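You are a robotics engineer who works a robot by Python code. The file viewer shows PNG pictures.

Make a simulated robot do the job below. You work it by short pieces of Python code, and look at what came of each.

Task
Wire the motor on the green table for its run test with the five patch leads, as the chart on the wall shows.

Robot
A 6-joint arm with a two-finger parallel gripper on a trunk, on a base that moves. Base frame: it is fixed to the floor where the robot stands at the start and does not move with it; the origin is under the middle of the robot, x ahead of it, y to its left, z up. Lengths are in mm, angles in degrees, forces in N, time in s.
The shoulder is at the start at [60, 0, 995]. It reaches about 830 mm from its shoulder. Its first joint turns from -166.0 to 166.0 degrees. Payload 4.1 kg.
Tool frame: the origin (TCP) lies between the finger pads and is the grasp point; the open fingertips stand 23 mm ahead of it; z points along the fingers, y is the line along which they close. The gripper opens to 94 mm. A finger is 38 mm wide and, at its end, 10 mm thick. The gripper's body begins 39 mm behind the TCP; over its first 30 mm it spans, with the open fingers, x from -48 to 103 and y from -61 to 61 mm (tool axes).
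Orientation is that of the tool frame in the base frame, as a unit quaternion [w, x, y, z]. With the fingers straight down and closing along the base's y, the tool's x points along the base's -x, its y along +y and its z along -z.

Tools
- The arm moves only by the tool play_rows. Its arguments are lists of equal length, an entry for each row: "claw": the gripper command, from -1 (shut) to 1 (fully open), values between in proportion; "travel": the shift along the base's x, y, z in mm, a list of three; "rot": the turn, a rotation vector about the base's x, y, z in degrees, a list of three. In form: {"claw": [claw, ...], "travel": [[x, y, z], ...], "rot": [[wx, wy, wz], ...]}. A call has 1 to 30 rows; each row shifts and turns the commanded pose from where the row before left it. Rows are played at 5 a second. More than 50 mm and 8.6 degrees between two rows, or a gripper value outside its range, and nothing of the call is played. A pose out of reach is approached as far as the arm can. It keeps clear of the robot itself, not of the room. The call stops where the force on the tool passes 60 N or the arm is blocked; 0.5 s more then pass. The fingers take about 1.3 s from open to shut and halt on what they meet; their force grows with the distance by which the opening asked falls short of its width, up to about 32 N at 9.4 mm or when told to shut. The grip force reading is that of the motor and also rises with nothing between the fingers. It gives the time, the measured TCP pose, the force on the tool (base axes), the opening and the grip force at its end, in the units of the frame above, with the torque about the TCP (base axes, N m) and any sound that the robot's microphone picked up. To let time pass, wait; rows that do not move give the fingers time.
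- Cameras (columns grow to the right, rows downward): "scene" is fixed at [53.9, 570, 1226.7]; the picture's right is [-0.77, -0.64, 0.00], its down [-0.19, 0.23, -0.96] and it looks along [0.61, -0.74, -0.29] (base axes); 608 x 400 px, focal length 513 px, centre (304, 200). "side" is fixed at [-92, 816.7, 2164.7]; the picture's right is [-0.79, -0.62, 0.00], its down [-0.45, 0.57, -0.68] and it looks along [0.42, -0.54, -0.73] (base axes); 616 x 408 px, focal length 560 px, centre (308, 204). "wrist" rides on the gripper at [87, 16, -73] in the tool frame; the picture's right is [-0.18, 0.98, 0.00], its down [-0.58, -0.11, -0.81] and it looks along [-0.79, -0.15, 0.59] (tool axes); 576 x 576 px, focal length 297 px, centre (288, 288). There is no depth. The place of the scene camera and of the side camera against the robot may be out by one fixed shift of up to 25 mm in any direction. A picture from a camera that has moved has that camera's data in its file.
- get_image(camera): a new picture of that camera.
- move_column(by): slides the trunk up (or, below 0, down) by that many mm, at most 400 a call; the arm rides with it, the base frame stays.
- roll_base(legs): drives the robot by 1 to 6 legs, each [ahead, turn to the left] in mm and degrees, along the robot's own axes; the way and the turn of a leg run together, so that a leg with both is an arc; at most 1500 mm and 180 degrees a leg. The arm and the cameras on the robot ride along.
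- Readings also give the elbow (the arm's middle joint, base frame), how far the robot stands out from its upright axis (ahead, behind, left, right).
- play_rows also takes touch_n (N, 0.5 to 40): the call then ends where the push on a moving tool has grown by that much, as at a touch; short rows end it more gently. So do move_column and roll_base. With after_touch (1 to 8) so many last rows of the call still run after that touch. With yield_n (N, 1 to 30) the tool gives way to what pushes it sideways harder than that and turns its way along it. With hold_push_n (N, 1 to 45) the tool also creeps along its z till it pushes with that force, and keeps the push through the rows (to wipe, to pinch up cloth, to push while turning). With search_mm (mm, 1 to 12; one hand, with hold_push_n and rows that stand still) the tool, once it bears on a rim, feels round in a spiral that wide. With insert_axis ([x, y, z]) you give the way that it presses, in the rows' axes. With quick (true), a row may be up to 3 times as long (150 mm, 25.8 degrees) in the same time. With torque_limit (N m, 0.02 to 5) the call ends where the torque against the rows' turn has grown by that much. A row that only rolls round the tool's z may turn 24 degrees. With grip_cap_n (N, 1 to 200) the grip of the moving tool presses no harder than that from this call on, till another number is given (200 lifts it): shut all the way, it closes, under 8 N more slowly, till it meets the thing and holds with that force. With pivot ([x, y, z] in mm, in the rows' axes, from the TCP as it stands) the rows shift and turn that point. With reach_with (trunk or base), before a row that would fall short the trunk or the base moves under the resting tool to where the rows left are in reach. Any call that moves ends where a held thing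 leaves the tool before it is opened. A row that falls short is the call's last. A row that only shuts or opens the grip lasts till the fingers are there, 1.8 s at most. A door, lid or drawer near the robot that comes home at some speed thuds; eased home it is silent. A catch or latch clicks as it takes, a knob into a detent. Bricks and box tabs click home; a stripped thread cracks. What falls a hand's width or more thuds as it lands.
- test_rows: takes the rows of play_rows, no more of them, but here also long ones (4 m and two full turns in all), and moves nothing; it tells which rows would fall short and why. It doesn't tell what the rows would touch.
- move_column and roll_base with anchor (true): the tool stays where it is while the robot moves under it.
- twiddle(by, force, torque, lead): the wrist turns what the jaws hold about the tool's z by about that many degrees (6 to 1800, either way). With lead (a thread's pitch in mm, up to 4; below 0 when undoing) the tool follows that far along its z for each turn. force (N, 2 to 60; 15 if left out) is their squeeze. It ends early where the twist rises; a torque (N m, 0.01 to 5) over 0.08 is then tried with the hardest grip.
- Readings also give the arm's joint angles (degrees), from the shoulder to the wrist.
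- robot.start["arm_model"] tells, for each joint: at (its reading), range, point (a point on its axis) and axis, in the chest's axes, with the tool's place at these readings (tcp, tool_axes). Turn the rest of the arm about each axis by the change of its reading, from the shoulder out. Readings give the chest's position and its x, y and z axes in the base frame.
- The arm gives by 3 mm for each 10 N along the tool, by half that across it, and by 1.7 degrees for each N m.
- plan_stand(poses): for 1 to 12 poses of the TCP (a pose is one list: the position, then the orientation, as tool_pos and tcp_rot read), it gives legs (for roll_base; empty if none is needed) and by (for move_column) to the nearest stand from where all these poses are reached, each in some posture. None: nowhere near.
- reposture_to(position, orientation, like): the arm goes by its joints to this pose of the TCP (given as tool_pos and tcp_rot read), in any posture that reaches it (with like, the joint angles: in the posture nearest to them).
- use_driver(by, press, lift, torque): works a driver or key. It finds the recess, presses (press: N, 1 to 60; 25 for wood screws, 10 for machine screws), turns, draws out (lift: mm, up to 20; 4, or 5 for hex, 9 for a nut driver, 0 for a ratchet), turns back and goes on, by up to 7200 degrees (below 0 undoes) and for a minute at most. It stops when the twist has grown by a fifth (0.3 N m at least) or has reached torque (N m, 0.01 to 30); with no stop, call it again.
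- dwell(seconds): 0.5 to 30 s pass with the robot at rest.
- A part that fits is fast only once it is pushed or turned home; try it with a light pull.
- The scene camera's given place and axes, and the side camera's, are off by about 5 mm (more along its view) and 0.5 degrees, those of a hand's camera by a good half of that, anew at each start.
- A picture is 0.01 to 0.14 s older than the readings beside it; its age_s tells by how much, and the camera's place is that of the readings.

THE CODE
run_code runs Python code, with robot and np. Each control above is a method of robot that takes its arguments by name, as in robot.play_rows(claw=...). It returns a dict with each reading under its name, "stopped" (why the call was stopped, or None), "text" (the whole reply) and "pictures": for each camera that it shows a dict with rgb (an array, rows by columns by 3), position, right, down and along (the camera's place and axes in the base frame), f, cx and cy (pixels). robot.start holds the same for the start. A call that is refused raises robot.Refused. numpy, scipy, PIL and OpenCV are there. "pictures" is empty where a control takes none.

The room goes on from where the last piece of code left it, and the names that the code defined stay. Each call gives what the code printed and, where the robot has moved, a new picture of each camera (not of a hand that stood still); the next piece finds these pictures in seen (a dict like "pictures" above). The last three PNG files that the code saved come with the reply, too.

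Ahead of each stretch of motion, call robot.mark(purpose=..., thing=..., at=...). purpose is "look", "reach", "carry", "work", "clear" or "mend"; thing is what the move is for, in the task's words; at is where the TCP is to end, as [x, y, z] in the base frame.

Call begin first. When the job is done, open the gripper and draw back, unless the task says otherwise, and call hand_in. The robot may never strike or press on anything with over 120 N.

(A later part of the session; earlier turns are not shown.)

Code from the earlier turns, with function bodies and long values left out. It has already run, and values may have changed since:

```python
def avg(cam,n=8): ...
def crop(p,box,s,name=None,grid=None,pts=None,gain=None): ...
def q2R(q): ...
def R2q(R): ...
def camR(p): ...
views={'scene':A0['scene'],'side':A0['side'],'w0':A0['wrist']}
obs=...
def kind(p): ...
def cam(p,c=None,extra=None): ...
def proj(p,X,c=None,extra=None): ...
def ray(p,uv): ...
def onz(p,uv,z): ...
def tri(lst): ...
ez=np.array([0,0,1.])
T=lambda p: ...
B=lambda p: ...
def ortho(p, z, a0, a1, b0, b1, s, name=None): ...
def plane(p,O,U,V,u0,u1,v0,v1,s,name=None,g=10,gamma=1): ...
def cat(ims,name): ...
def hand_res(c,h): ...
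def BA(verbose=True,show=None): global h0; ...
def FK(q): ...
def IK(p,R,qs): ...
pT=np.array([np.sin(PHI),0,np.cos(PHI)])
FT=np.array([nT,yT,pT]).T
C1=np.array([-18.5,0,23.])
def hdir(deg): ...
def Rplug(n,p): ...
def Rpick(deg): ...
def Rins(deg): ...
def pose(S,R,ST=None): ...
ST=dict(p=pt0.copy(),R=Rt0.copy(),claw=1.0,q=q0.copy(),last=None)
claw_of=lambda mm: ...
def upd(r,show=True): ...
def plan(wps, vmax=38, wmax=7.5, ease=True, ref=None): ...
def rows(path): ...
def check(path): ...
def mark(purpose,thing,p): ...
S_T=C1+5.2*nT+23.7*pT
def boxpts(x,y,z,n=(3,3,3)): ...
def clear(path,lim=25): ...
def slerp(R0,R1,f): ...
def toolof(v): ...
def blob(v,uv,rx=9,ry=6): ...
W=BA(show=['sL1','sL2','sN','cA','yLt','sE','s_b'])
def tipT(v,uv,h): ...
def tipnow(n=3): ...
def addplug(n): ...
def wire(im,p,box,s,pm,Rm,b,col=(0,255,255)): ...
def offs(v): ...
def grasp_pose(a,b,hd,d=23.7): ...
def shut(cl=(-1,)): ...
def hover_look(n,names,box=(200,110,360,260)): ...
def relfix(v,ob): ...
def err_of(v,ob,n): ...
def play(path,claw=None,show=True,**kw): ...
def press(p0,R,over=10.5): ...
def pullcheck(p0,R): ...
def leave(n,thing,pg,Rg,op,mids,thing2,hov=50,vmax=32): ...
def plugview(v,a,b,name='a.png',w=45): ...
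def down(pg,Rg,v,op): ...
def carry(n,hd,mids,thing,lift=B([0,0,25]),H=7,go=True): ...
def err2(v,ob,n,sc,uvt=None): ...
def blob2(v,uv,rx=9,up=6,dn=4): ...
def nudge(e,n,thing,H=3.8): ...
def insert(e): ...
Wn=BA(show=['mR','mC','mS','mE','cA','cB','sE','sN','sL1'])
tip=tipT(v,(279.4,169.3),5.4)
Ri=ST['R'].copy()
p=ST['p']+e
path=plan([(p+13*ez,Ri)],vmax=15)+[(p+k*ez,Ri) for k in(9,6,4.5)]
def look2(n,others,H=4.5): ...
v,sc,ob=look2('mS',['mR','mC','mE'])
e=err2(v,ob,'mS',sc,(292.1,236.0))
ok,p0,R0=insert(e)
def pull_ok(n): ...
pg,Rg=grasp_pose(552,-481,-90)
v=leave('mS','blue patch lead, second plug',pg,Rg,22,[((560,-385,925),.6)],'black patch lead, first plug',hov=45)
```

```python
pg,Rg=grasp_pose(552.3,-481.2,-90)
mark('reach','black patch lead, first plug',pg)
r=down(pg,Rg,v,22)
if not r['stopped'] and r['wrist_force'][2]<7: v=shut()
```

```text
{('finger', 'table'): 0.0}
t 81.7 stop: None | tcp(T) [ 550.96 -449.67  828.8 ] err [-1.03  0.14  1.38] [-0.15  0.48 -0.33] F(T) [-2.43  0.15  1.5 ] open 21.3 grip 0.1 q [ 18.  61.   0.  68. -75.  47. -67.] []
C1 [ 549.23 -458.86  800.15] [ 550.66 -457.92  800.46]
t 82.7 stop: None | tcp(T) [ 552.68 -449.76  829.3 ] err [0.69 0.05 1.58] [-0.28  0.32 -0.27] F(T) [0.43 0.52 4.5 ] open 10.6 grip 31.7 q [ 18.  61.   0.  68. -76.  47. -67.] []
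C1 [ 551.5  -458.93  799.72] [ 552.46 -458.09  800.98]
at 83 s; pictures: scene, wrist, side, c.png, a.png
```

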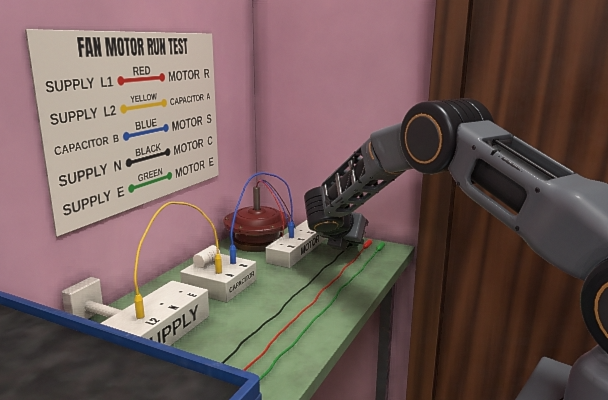

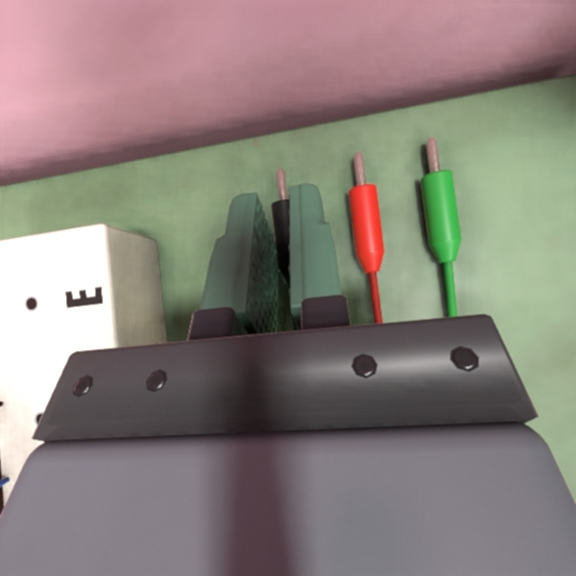

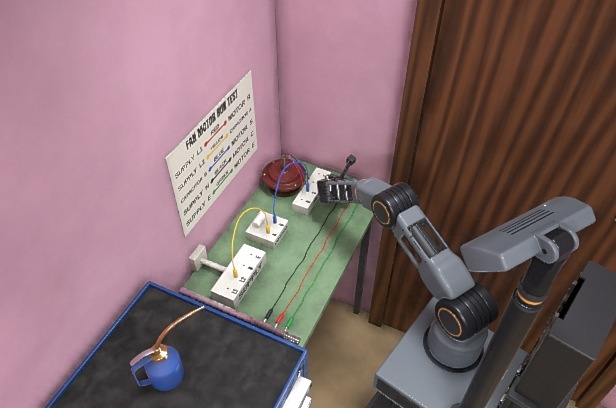

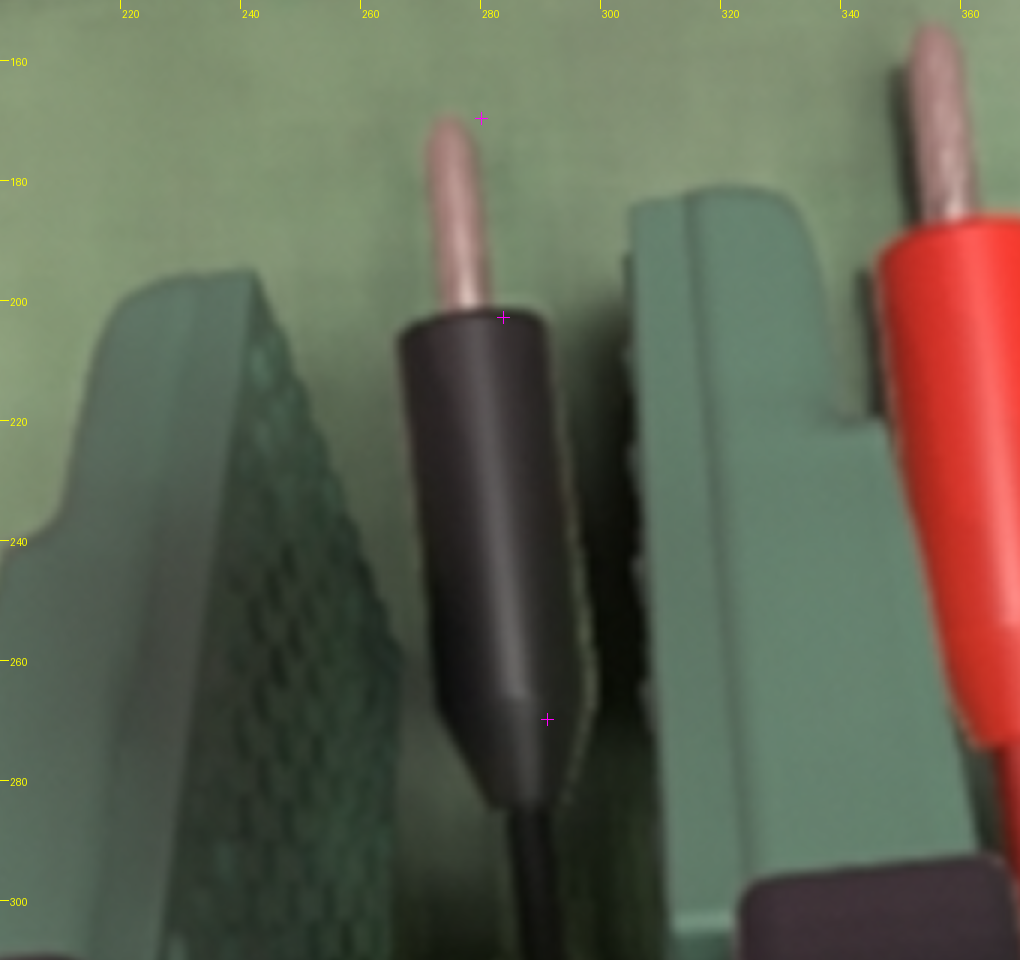

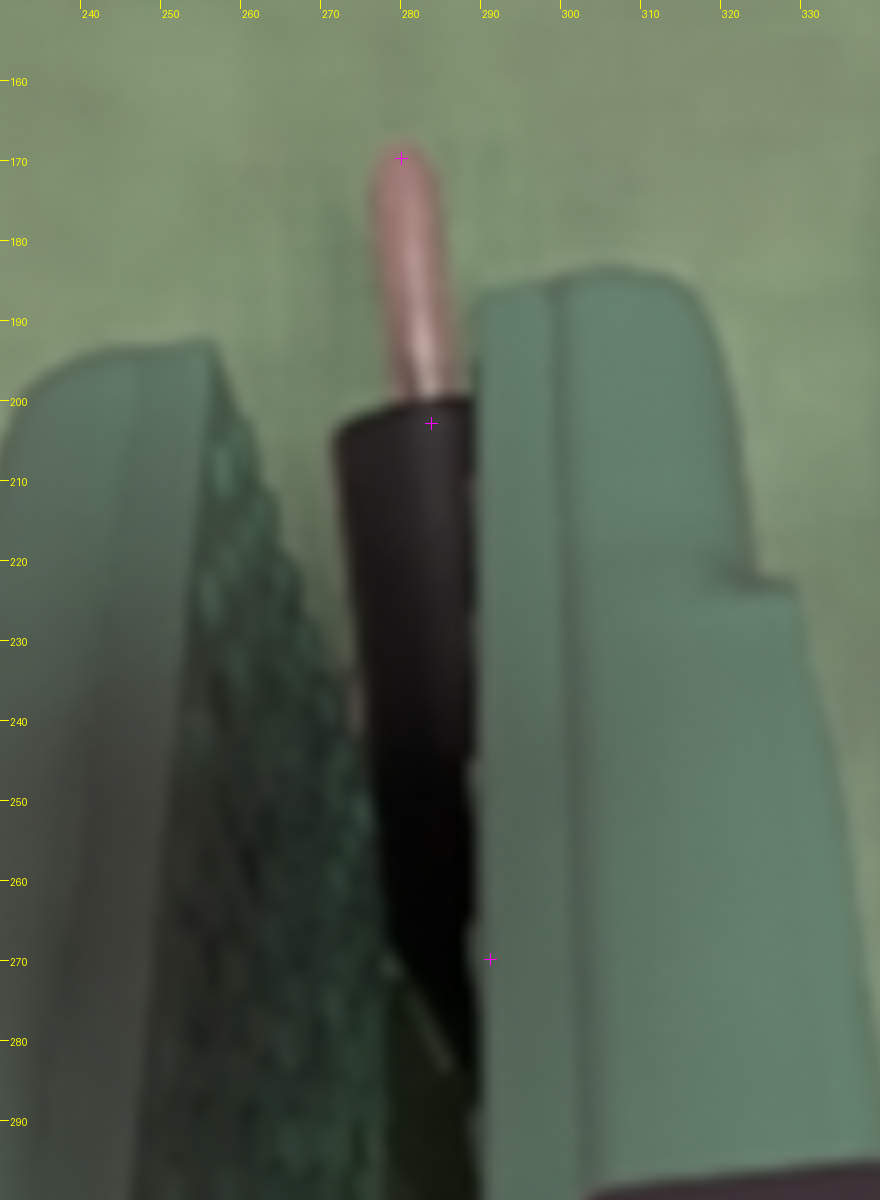

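```python
tip=tipT(v,(279.9,167.8),5.2); print((tip-C1)@FT)
r=carry('mC',172,[((565,-418,868),.5),((625,-402,878),.96)],'black patch lead to MOTOR C',lift=B([0,16,24]),H=5.5)
v,sc,ob=look2('mC',['mE']); e=err2(v,ob,'mC',sc)
crop(sc,(130,150,420,400),4,'b.png')
```

```text
[ 5.2  -0.06 39.6 ]
23 rows; max dq [1. 3. 0. 4. 7. 2. 2.] min|q5| 37 end [ 25.  56.   0.  59.  28.  37. -49.]
{('finger', 'table'): 11.3, ('finger', 'mwires'): 7.3}
t 87.8 stop: None | tcp(T) [ 630.11 -398.75  887.7 ] err [0.91 0.61 0.16] [0.44 0.07 0.18] F(T) [0.01 0.51 0.6 ] open 10.6 grip 31.9 q [ 26.  56.   0.  59.  29.  38. -49.] []
shift [1.06 0.61 1.08] 0.0 socket - tip [ 0.25 -1.34 -4.16] res [-0.08  0.63 -0.02 -0.7   1.06  0.57  1.05  0.  ]
at 88 s; pictures: scene, wrist, side, a.png, b.png
```

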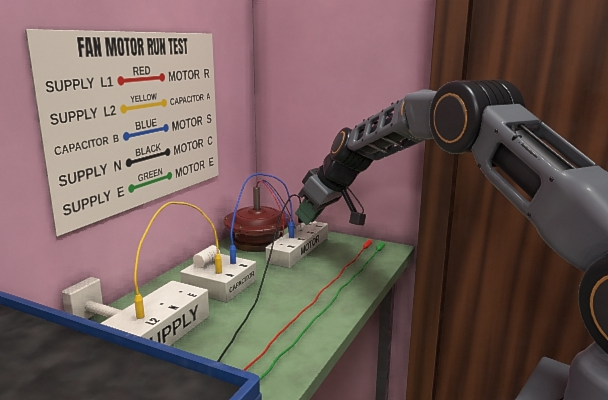

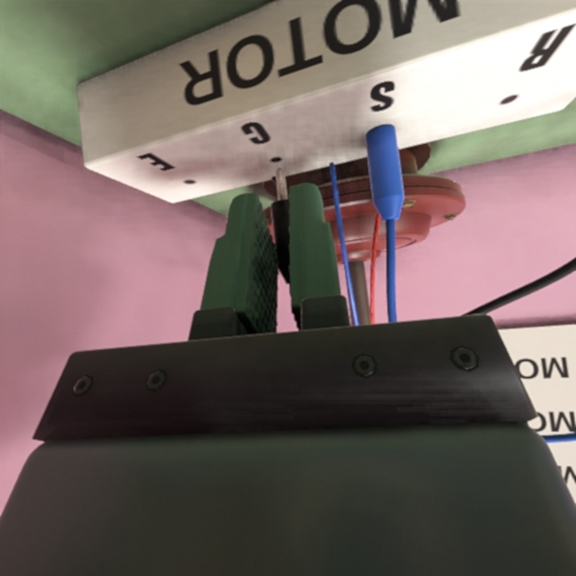

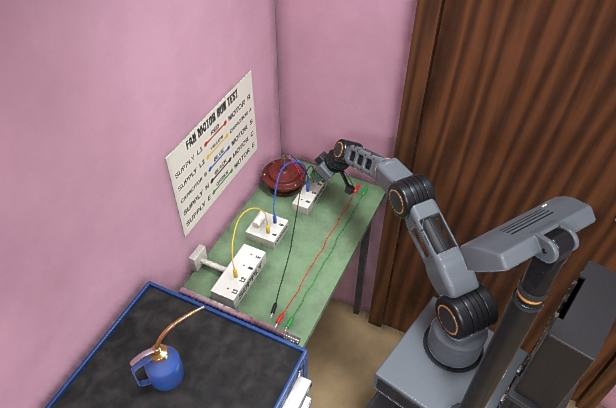

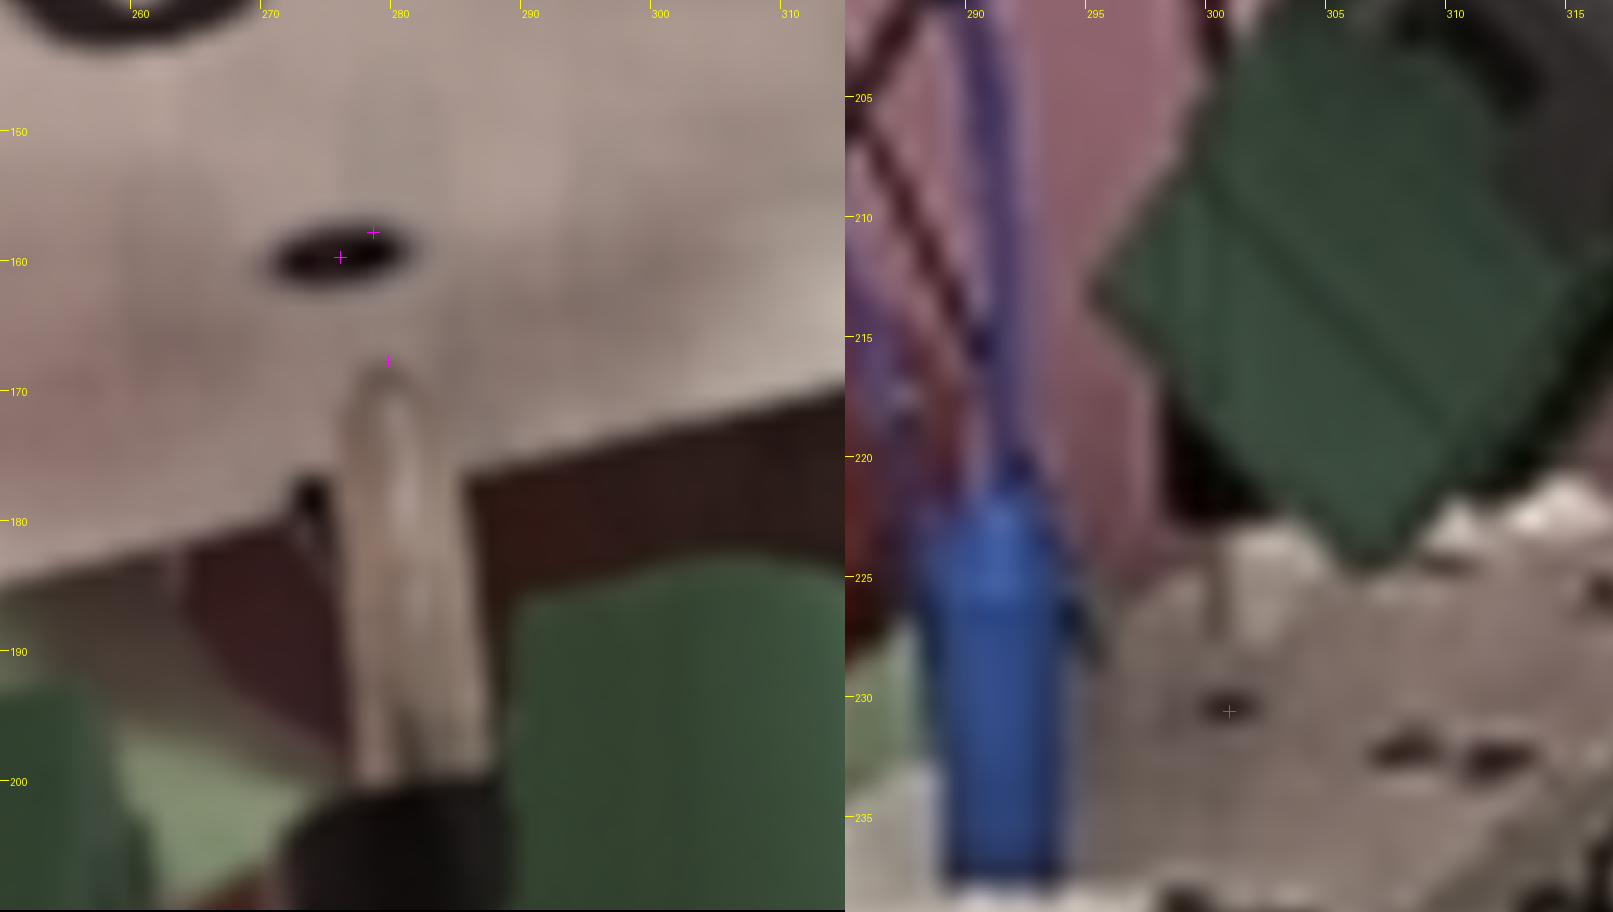

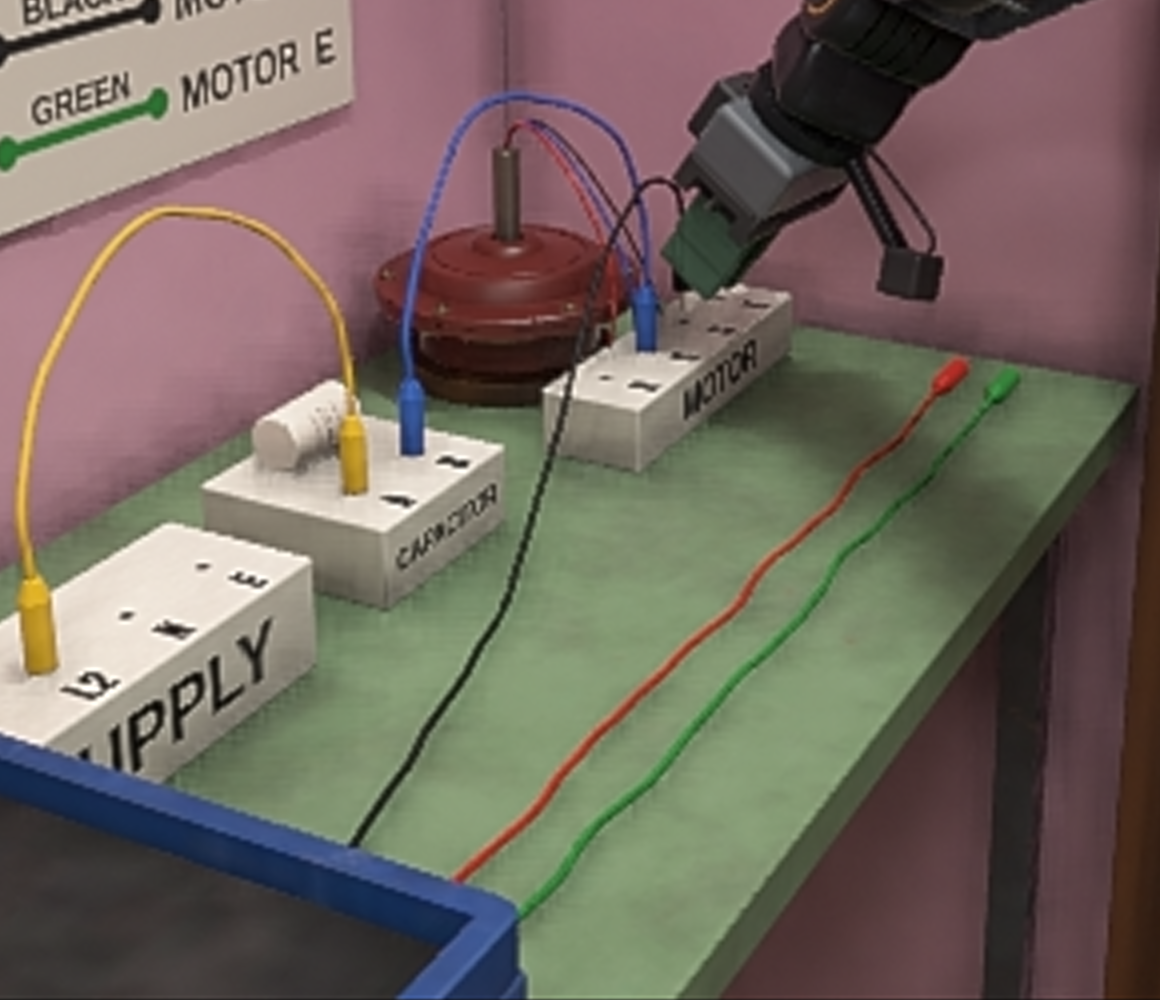

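```python
ob['mR']=blob(v,proj(v,W['mR']+B([1,.6,1])))
e=err2(v,ob,'mC',sc,(300.7,228.5))
mark('work','black patch lead into MOTOR C',ST['p']+e-15*ez)
ok,p0,R0=insert(e)
if ok:
    print(pull_ok('mC'))
    sd=avg('side',4); ortho(sd,805.2,460,660,-60,150,4,'a.png')
```

```text
shift [1.3 0.5 1. ] 0.21738755798084358 socket - tip [ 0.29 -1.41 -4.15] res [ 0.21  0.88 -0.38 -0.26  0.03 -0.57  1.35  0.51  0.97  0.36  0.55  0.59]
t 89.5 stop: stopped in row 5: the force on the tool changed by as much as was asked; the commanded pose now lies on the row's line, as far along as the tool got | tcp(T) [ 629.92 -400.04  880.5 ] err [0. 0. 0.] [0. 0. 0.] F(T) [-1.24  0.39 -0.5 ] open 10.6 grip 32.0 q [ 26.  57.   0.  58.  30.  38. -50.] []
STOPPED early
at 89 s; pictures: scene, wrist, side
```

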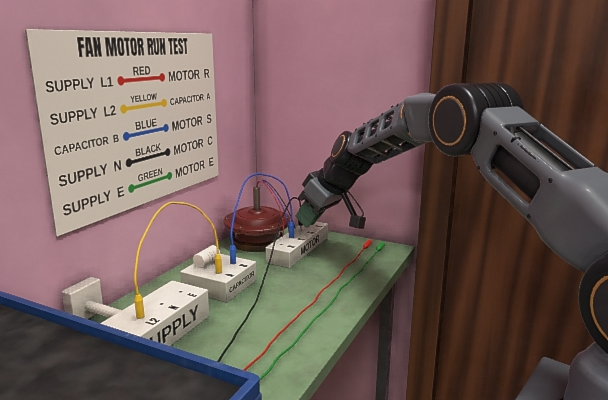

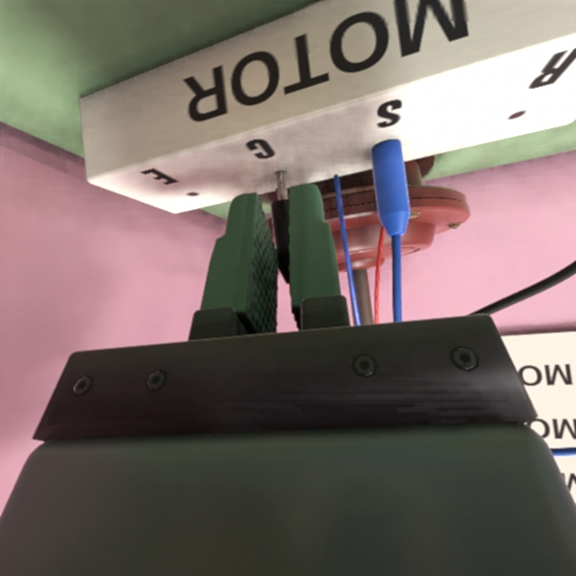

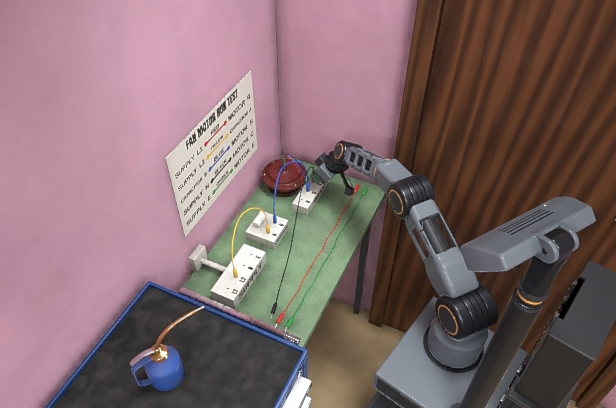

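```python
def inhole(n,others):
    v=avg('wrist',6); pm,Rm=toolof(v); tw=pm+Rm@tip
    ob={k:blob(v,proj(v,W[k]+B([1,.5,1]))) for k in others}; d=relfix(v,ob); print(T(d),'socket - tip',T(W[n]+d-tw),T(ST['last']['wrist_torque']))
    crop(v,(255,150,305,210),16,'a.png',grid=10,pts=[proj(v,W[n]+d),proj(v,tw)])
    return W[n]+d-tw
e=inhole('mC',['mR','mE'])
```

```text
[ 0.67 -0.15  0.93] socket - tip [-0.16 -0.06  2.37] [0.02 0.1  0.05]
at 89 s; pictures: a.png
```

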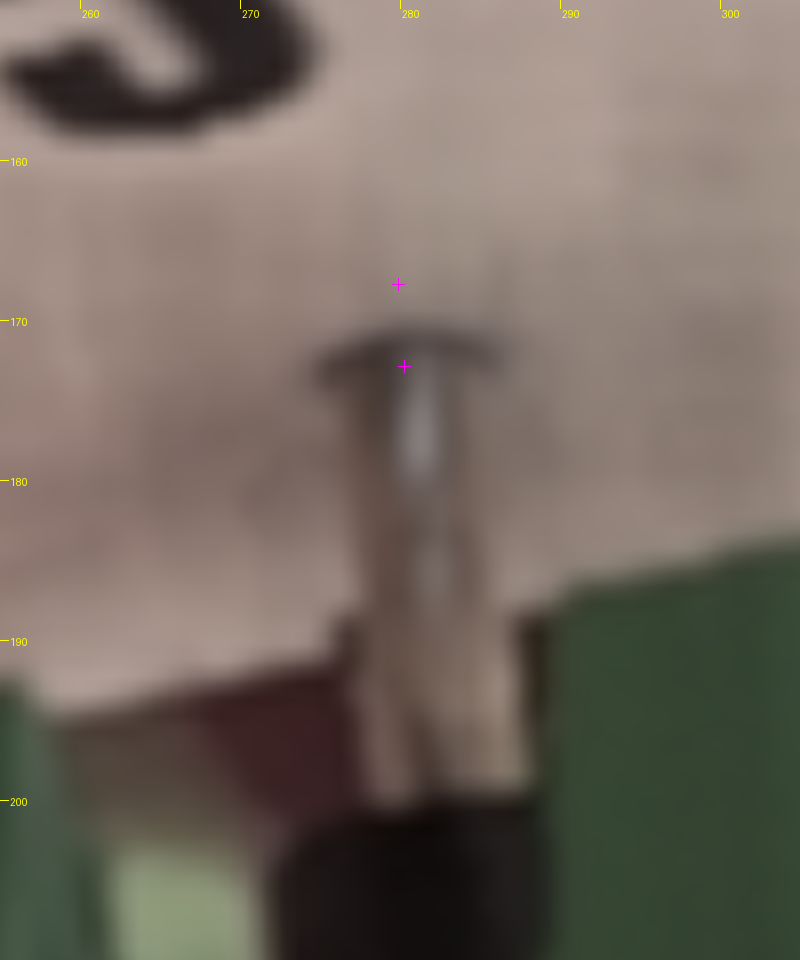

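```python
R0=ST['R'].copy(); p0=ST['p']+B([-.8,.1,2.4])
r=play([(p0-k*ez,R0) for k in (3,5.5,8)],-1,touch_n=13)
ok=False
if not r['stopped']: ok=press(p0,R0,11)
if ok:
    print(pull_ok('mC'))
    sd=avg('side',4); ortho(sd,805.2,460,660,-60,150,4,'a.png')
```

```text
t 90.4 stop: None | tcp(T) [ 628.83 -399.89  878.4 ] err [0.13 0.77 3.5 ] [ 0.02 -0.31  0.04] F(T) [ 1.63 -1.4   3.6 ] open 10.6 grip 32.1 q [ 26.  57.   0.  59.  30.  36. -50.] []
t 91.7 stop: None | tcp(T) [ 628.6  -400.87  866.9 ] err [ 0.89 -0.34 10.  ] [ 0.2  -0.92  0.33] F(T) [-2.05  3.14 13.3 ] open 10.6 grip 31.6 q [ 26.  58.   0.  59.  32.  35. -52.] [('heard', 'snap')]
snap True tip z 819.470513629014 819.4494834977821
t 92.6 stop: None | tcp(T) [ 629.89 -401.06  866.4 ] err [ 1.19 -0.4  -3.5 ] [0.32 0.29 0.14] F(T) [ 0.76 -0.28 -7.3 ] open 10.6 grip 32.7 q [ 26.  58.   0.  58.  30.  37. -50.] []
pull -7.3 tip z 820.66967235384 818.4643236529383
True
at 93 s; pictures: scene, wrist, side, b.png, a.png
```

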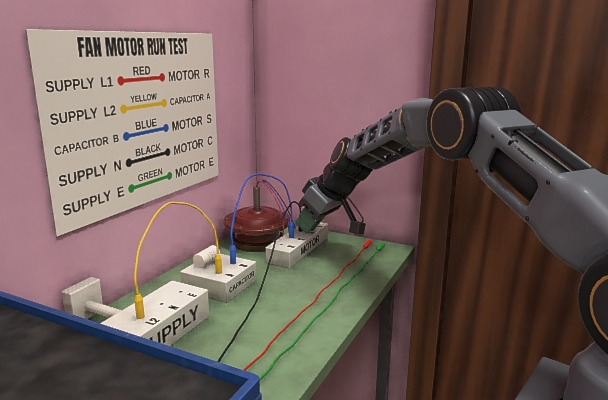

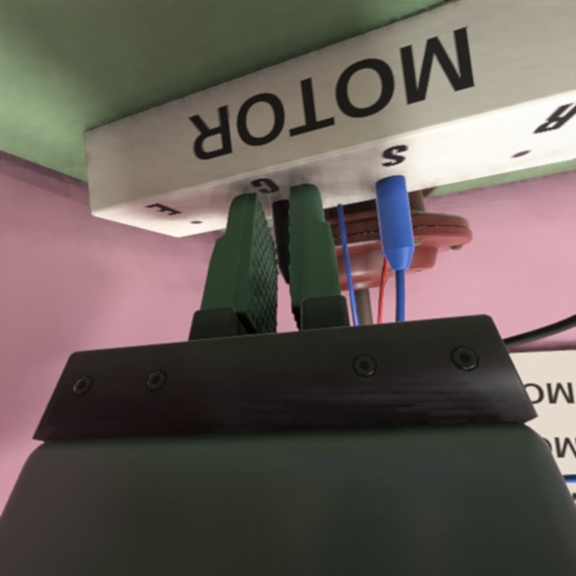

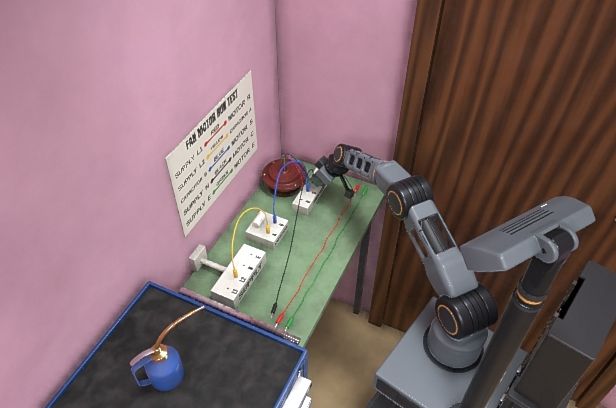

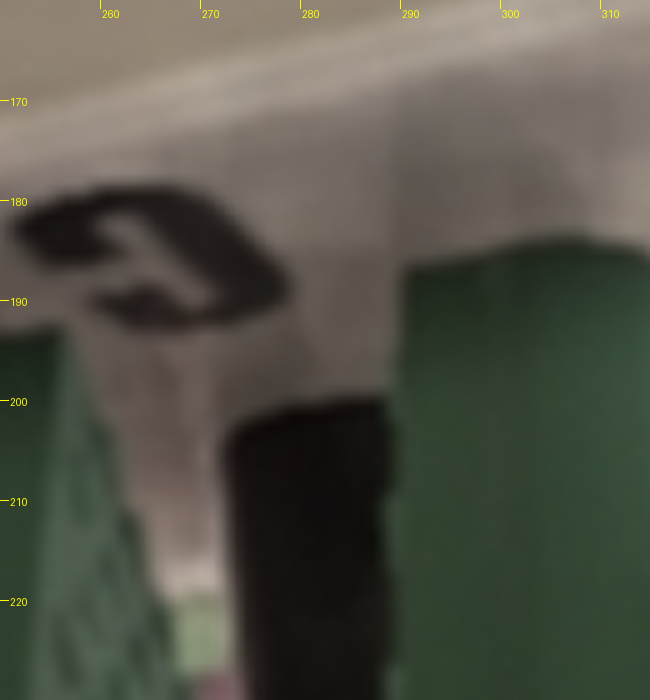

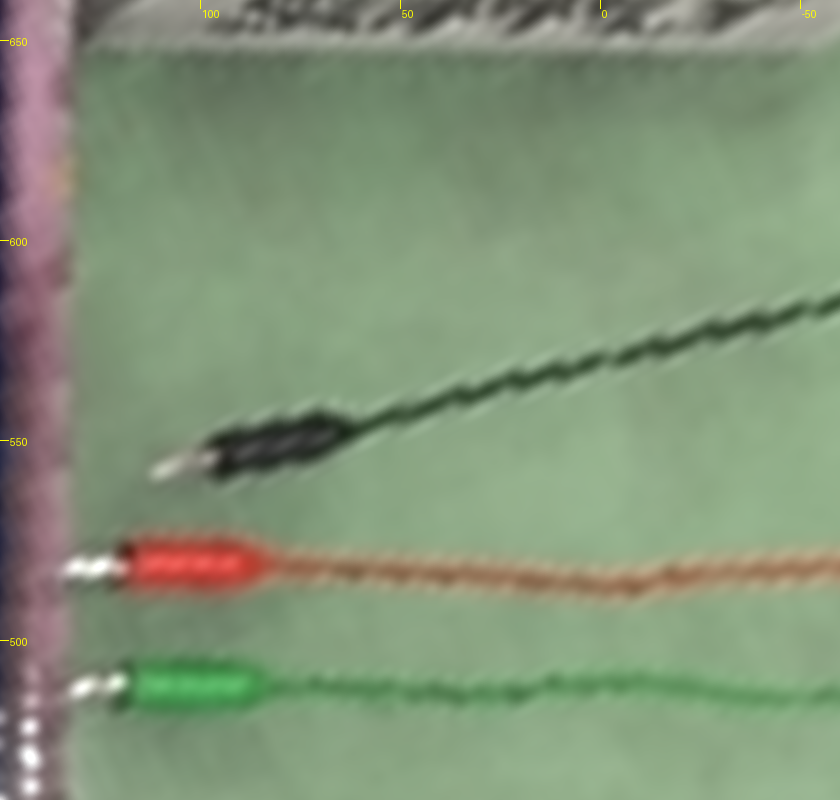

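```python
pg,Rg=grasp_pose(545.7,97,102)
v=leave('mC','black patch lead, first plug',pg,Rg,22,[((555,-340,935),.08),((548,-80,925),.75)],'black patch lead, second plug',hov=45,vmax=38)
plugview(v,548,85); print(T(offs(v)))
```

```text
19 rows; max dq [ 3.  7.  0.  8.  5.  6. 11.] min|q5| 35 end [-6. 48.  0. 85. 52. 79. 45.]
{('finger', 'plug_mC'): 5.3}
t 94.6 stop: None | tcp(T) [ 630.28 -401.15  866.8 ] err [ 1.58 -0.49 -3.1 ] [0.17 0.53 0.22] F(T) [ 0.82  0.43 -0.3 ] open 25.5 grip 0.1 q [ 26.  58.   0.  58.  29.  37. -50.] []
t 98.9 stop: None | tcp(T) [553.36  64.56 875.5 ] err [ 1.02 -1.21  2.55] [ 0.1  -0.35 -0.13] F(T) [ 0.41  0.01 -0.4 ] open 21.7 grip 0.1 q [-6. 48.  0. 85. 52. 79. 45.] []
[ 1.06 -1.66  1.76]
at 99 s; pictures: scene, wrist, side, a.png
```

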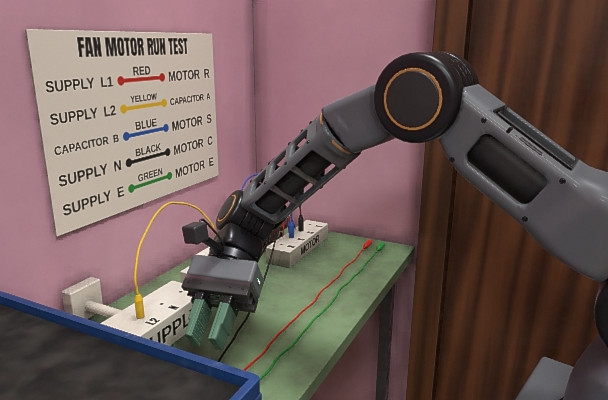

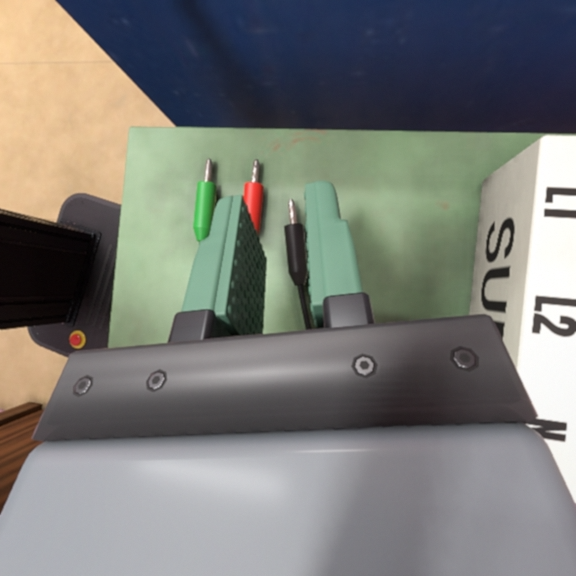

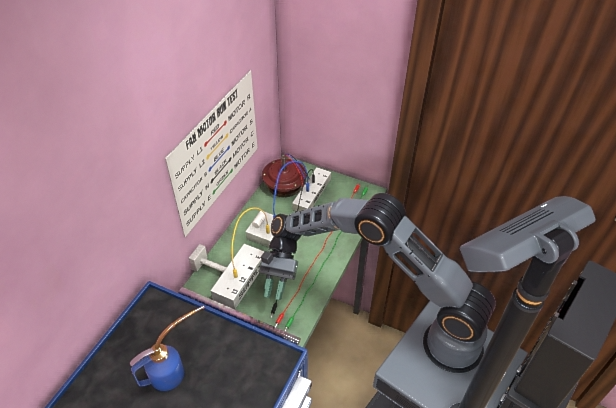

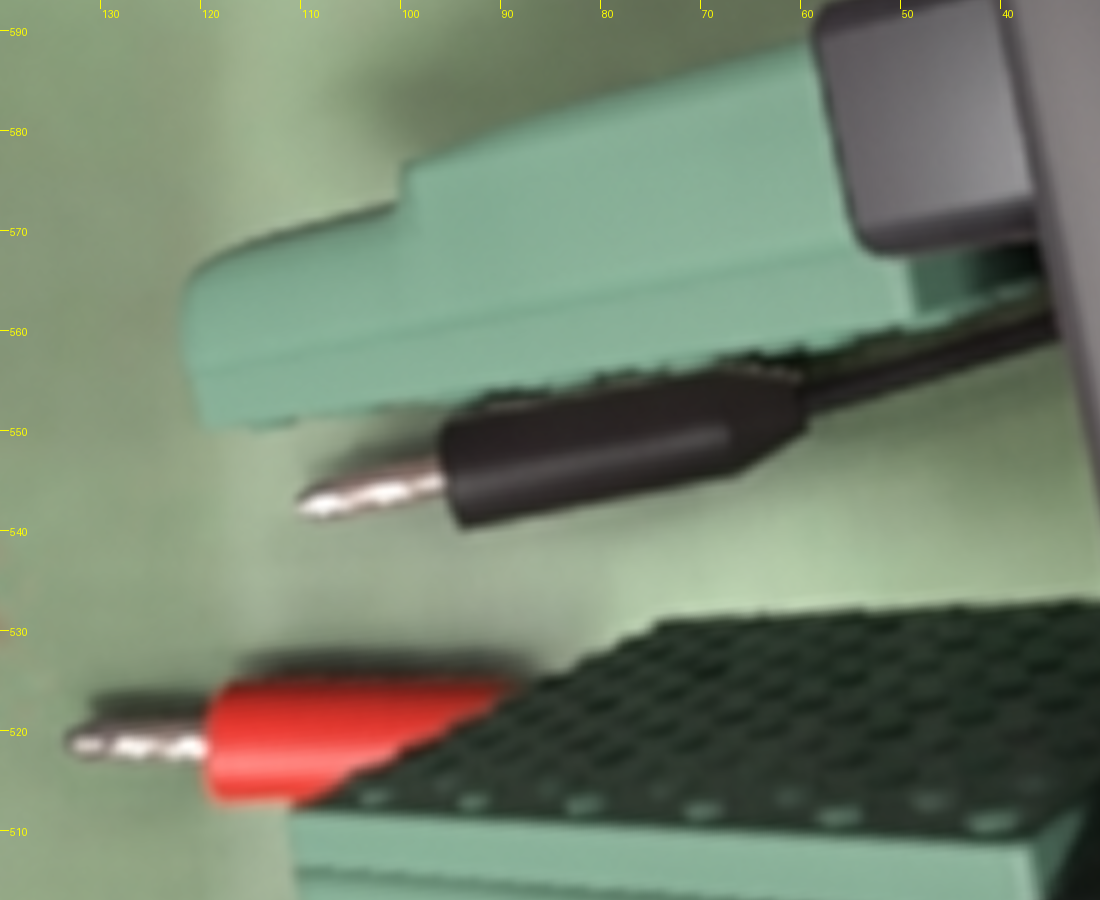

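```python
def down(pg,Rg,v,op):
    o=toolof(v)[0]-ST['p']; o[2]=offs(v)[2]; p=pg-np.array([.8,.8,.75])*o
    path=plan([(p+5*ez,Rg)],vmax=18)+[(p+1.5*ez,Rg),(p,Rg)]; clear(path,8)
    r=play(path,claw_of(op))
    v=avg('wrist',2); pm,Rm=toolof(v); print('C1',T(pm+Rm@C1),T(ST['mp']+ST['mR']@C1))
    crop(v,(200,150,370,310),6,'c.png',grid=20,pts=[proj(v,pm+Rm@(S_T+k*pT)) for k in(0,15,-30)])
    return r
pg,Rg=grasp_pose(545.6,95.5,102)
mark('reach','black patch lead, second plug',pg)
r=down(pg,Rg,v,22)
if not r['stopped'] and r['wrist_force'][2]<7: v=shut()
```

```text
{('finger', 'table'): 0.0}
t 100.3 stop: None | tcp(T) [553.29  65.19 829.4 ] err [ 1.94 -0.76  2.78] [ 0.07 -0.21 -0.06] F(T) [-1.77  1.23  2.  ] open 21.7 grip 0.8 q [-6. 53.  0. 84. 53. 76. 41.] []
C1 [551.31  73.62 799.68] [551.7   73.25 801.05]
t 101.1 stop: None | tcp(T) [553.11  64.82 829.4 ] err [ 1.75 -1.13  2.48] [-0.12 -0.21 -0.13] F(T) [-0.28 -0.76 -0.7 ] open 10.4 grip 32.6 q [-6. 53.  0. 84. 53. 76. 41.] []
C1 [550.48  72.13 799.21] [551.5   72.79 801.03]
at 101 s; pictures: scene, wrist, side, c.png, a.png
```

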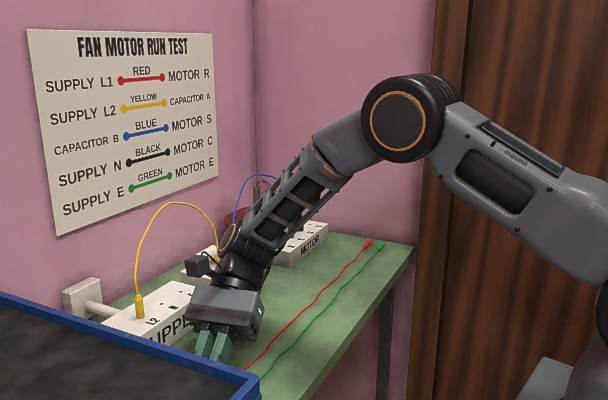

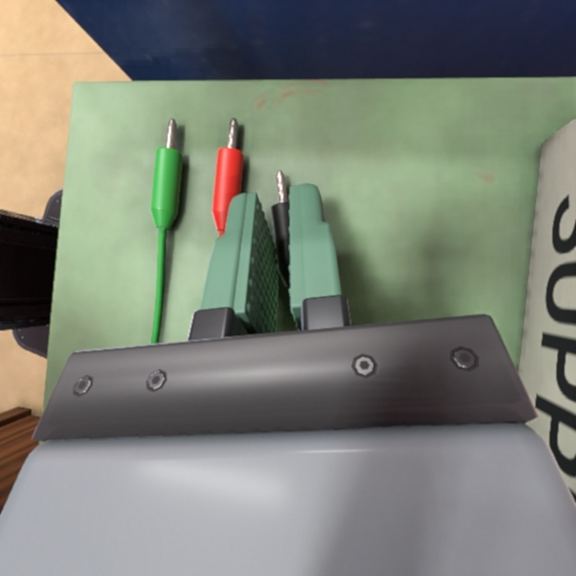

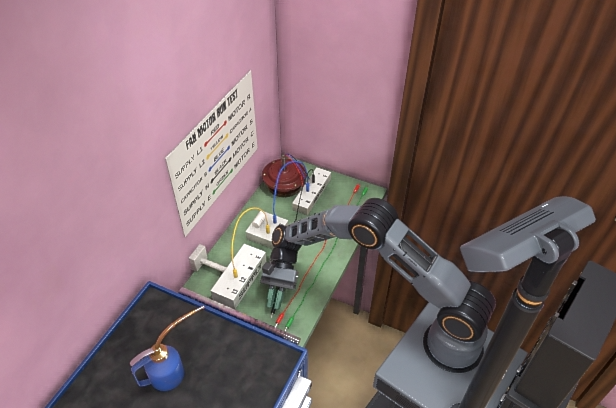

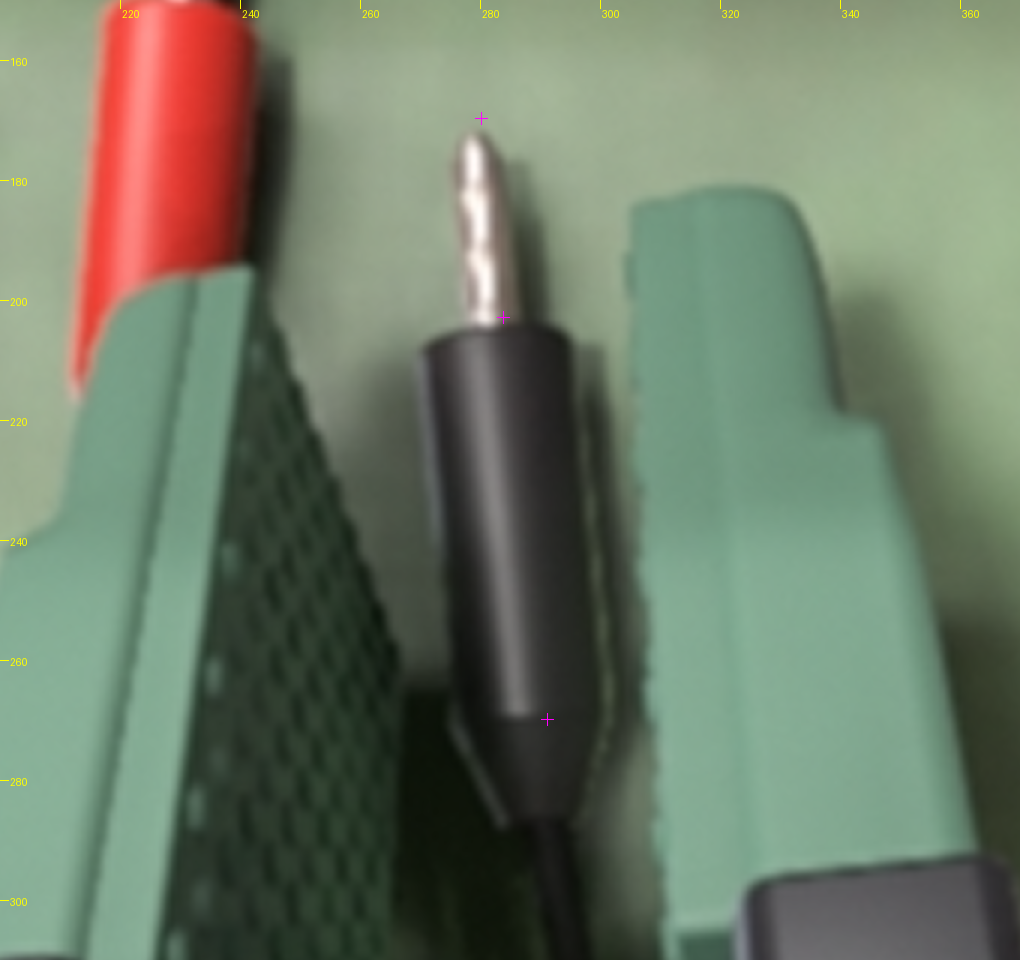

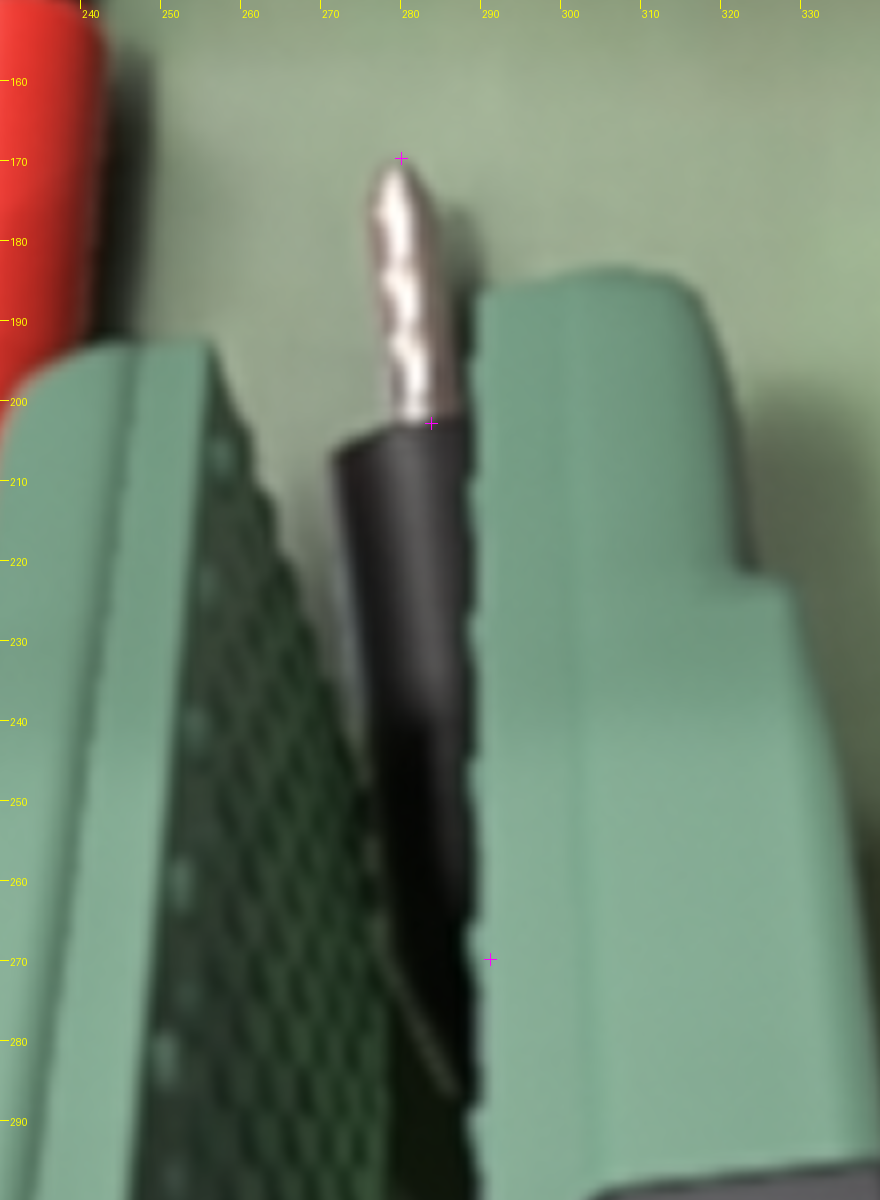

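```python
tip=tipT(v,(279.4,170.2),5.1); print((tip-C1)@FT)
r=carry('sN',180,[((580,20,872),.5),((650,11,893),.97)],'black patch lead to SUPPLY N',lift=B([4,-22,24]),H=5.5)
v,sc,ob=look2('sN',['sE','sL1']); e=err2(v,ob,'sN',sc)
```

```text
[ 5.1  -0.41 38.62]
22 rows; max dq [1. 3. 0. 4. 5. 6. 3.] min|q5| 17 end [-16.  36.   0.  92.  -6.  17.   9.]
{('finger', 'table'): 9.1}
t 105.9 stop: None | tcp(T) [660.06  13.97 901.5 ] err [0.65 0.51 1.96] [ 0.09 -0.15  0.26] F(T) [-0.63 -0.06  0.2 ] open 10.4 grip 31.5 q [-16.  36.   0.  92.  -5.  17.   7.] []
shift [-0.05 -0.68  0.27] 0.0 socket - tip [ 0.57 -1.47 -4.26] res [ 0.15  1.37 -0.4  -1.72  0.31  0.43  0.29 -0.2   1.35  0.  ]
at 106 s; pictures: scene, wrist, side, a.png
```

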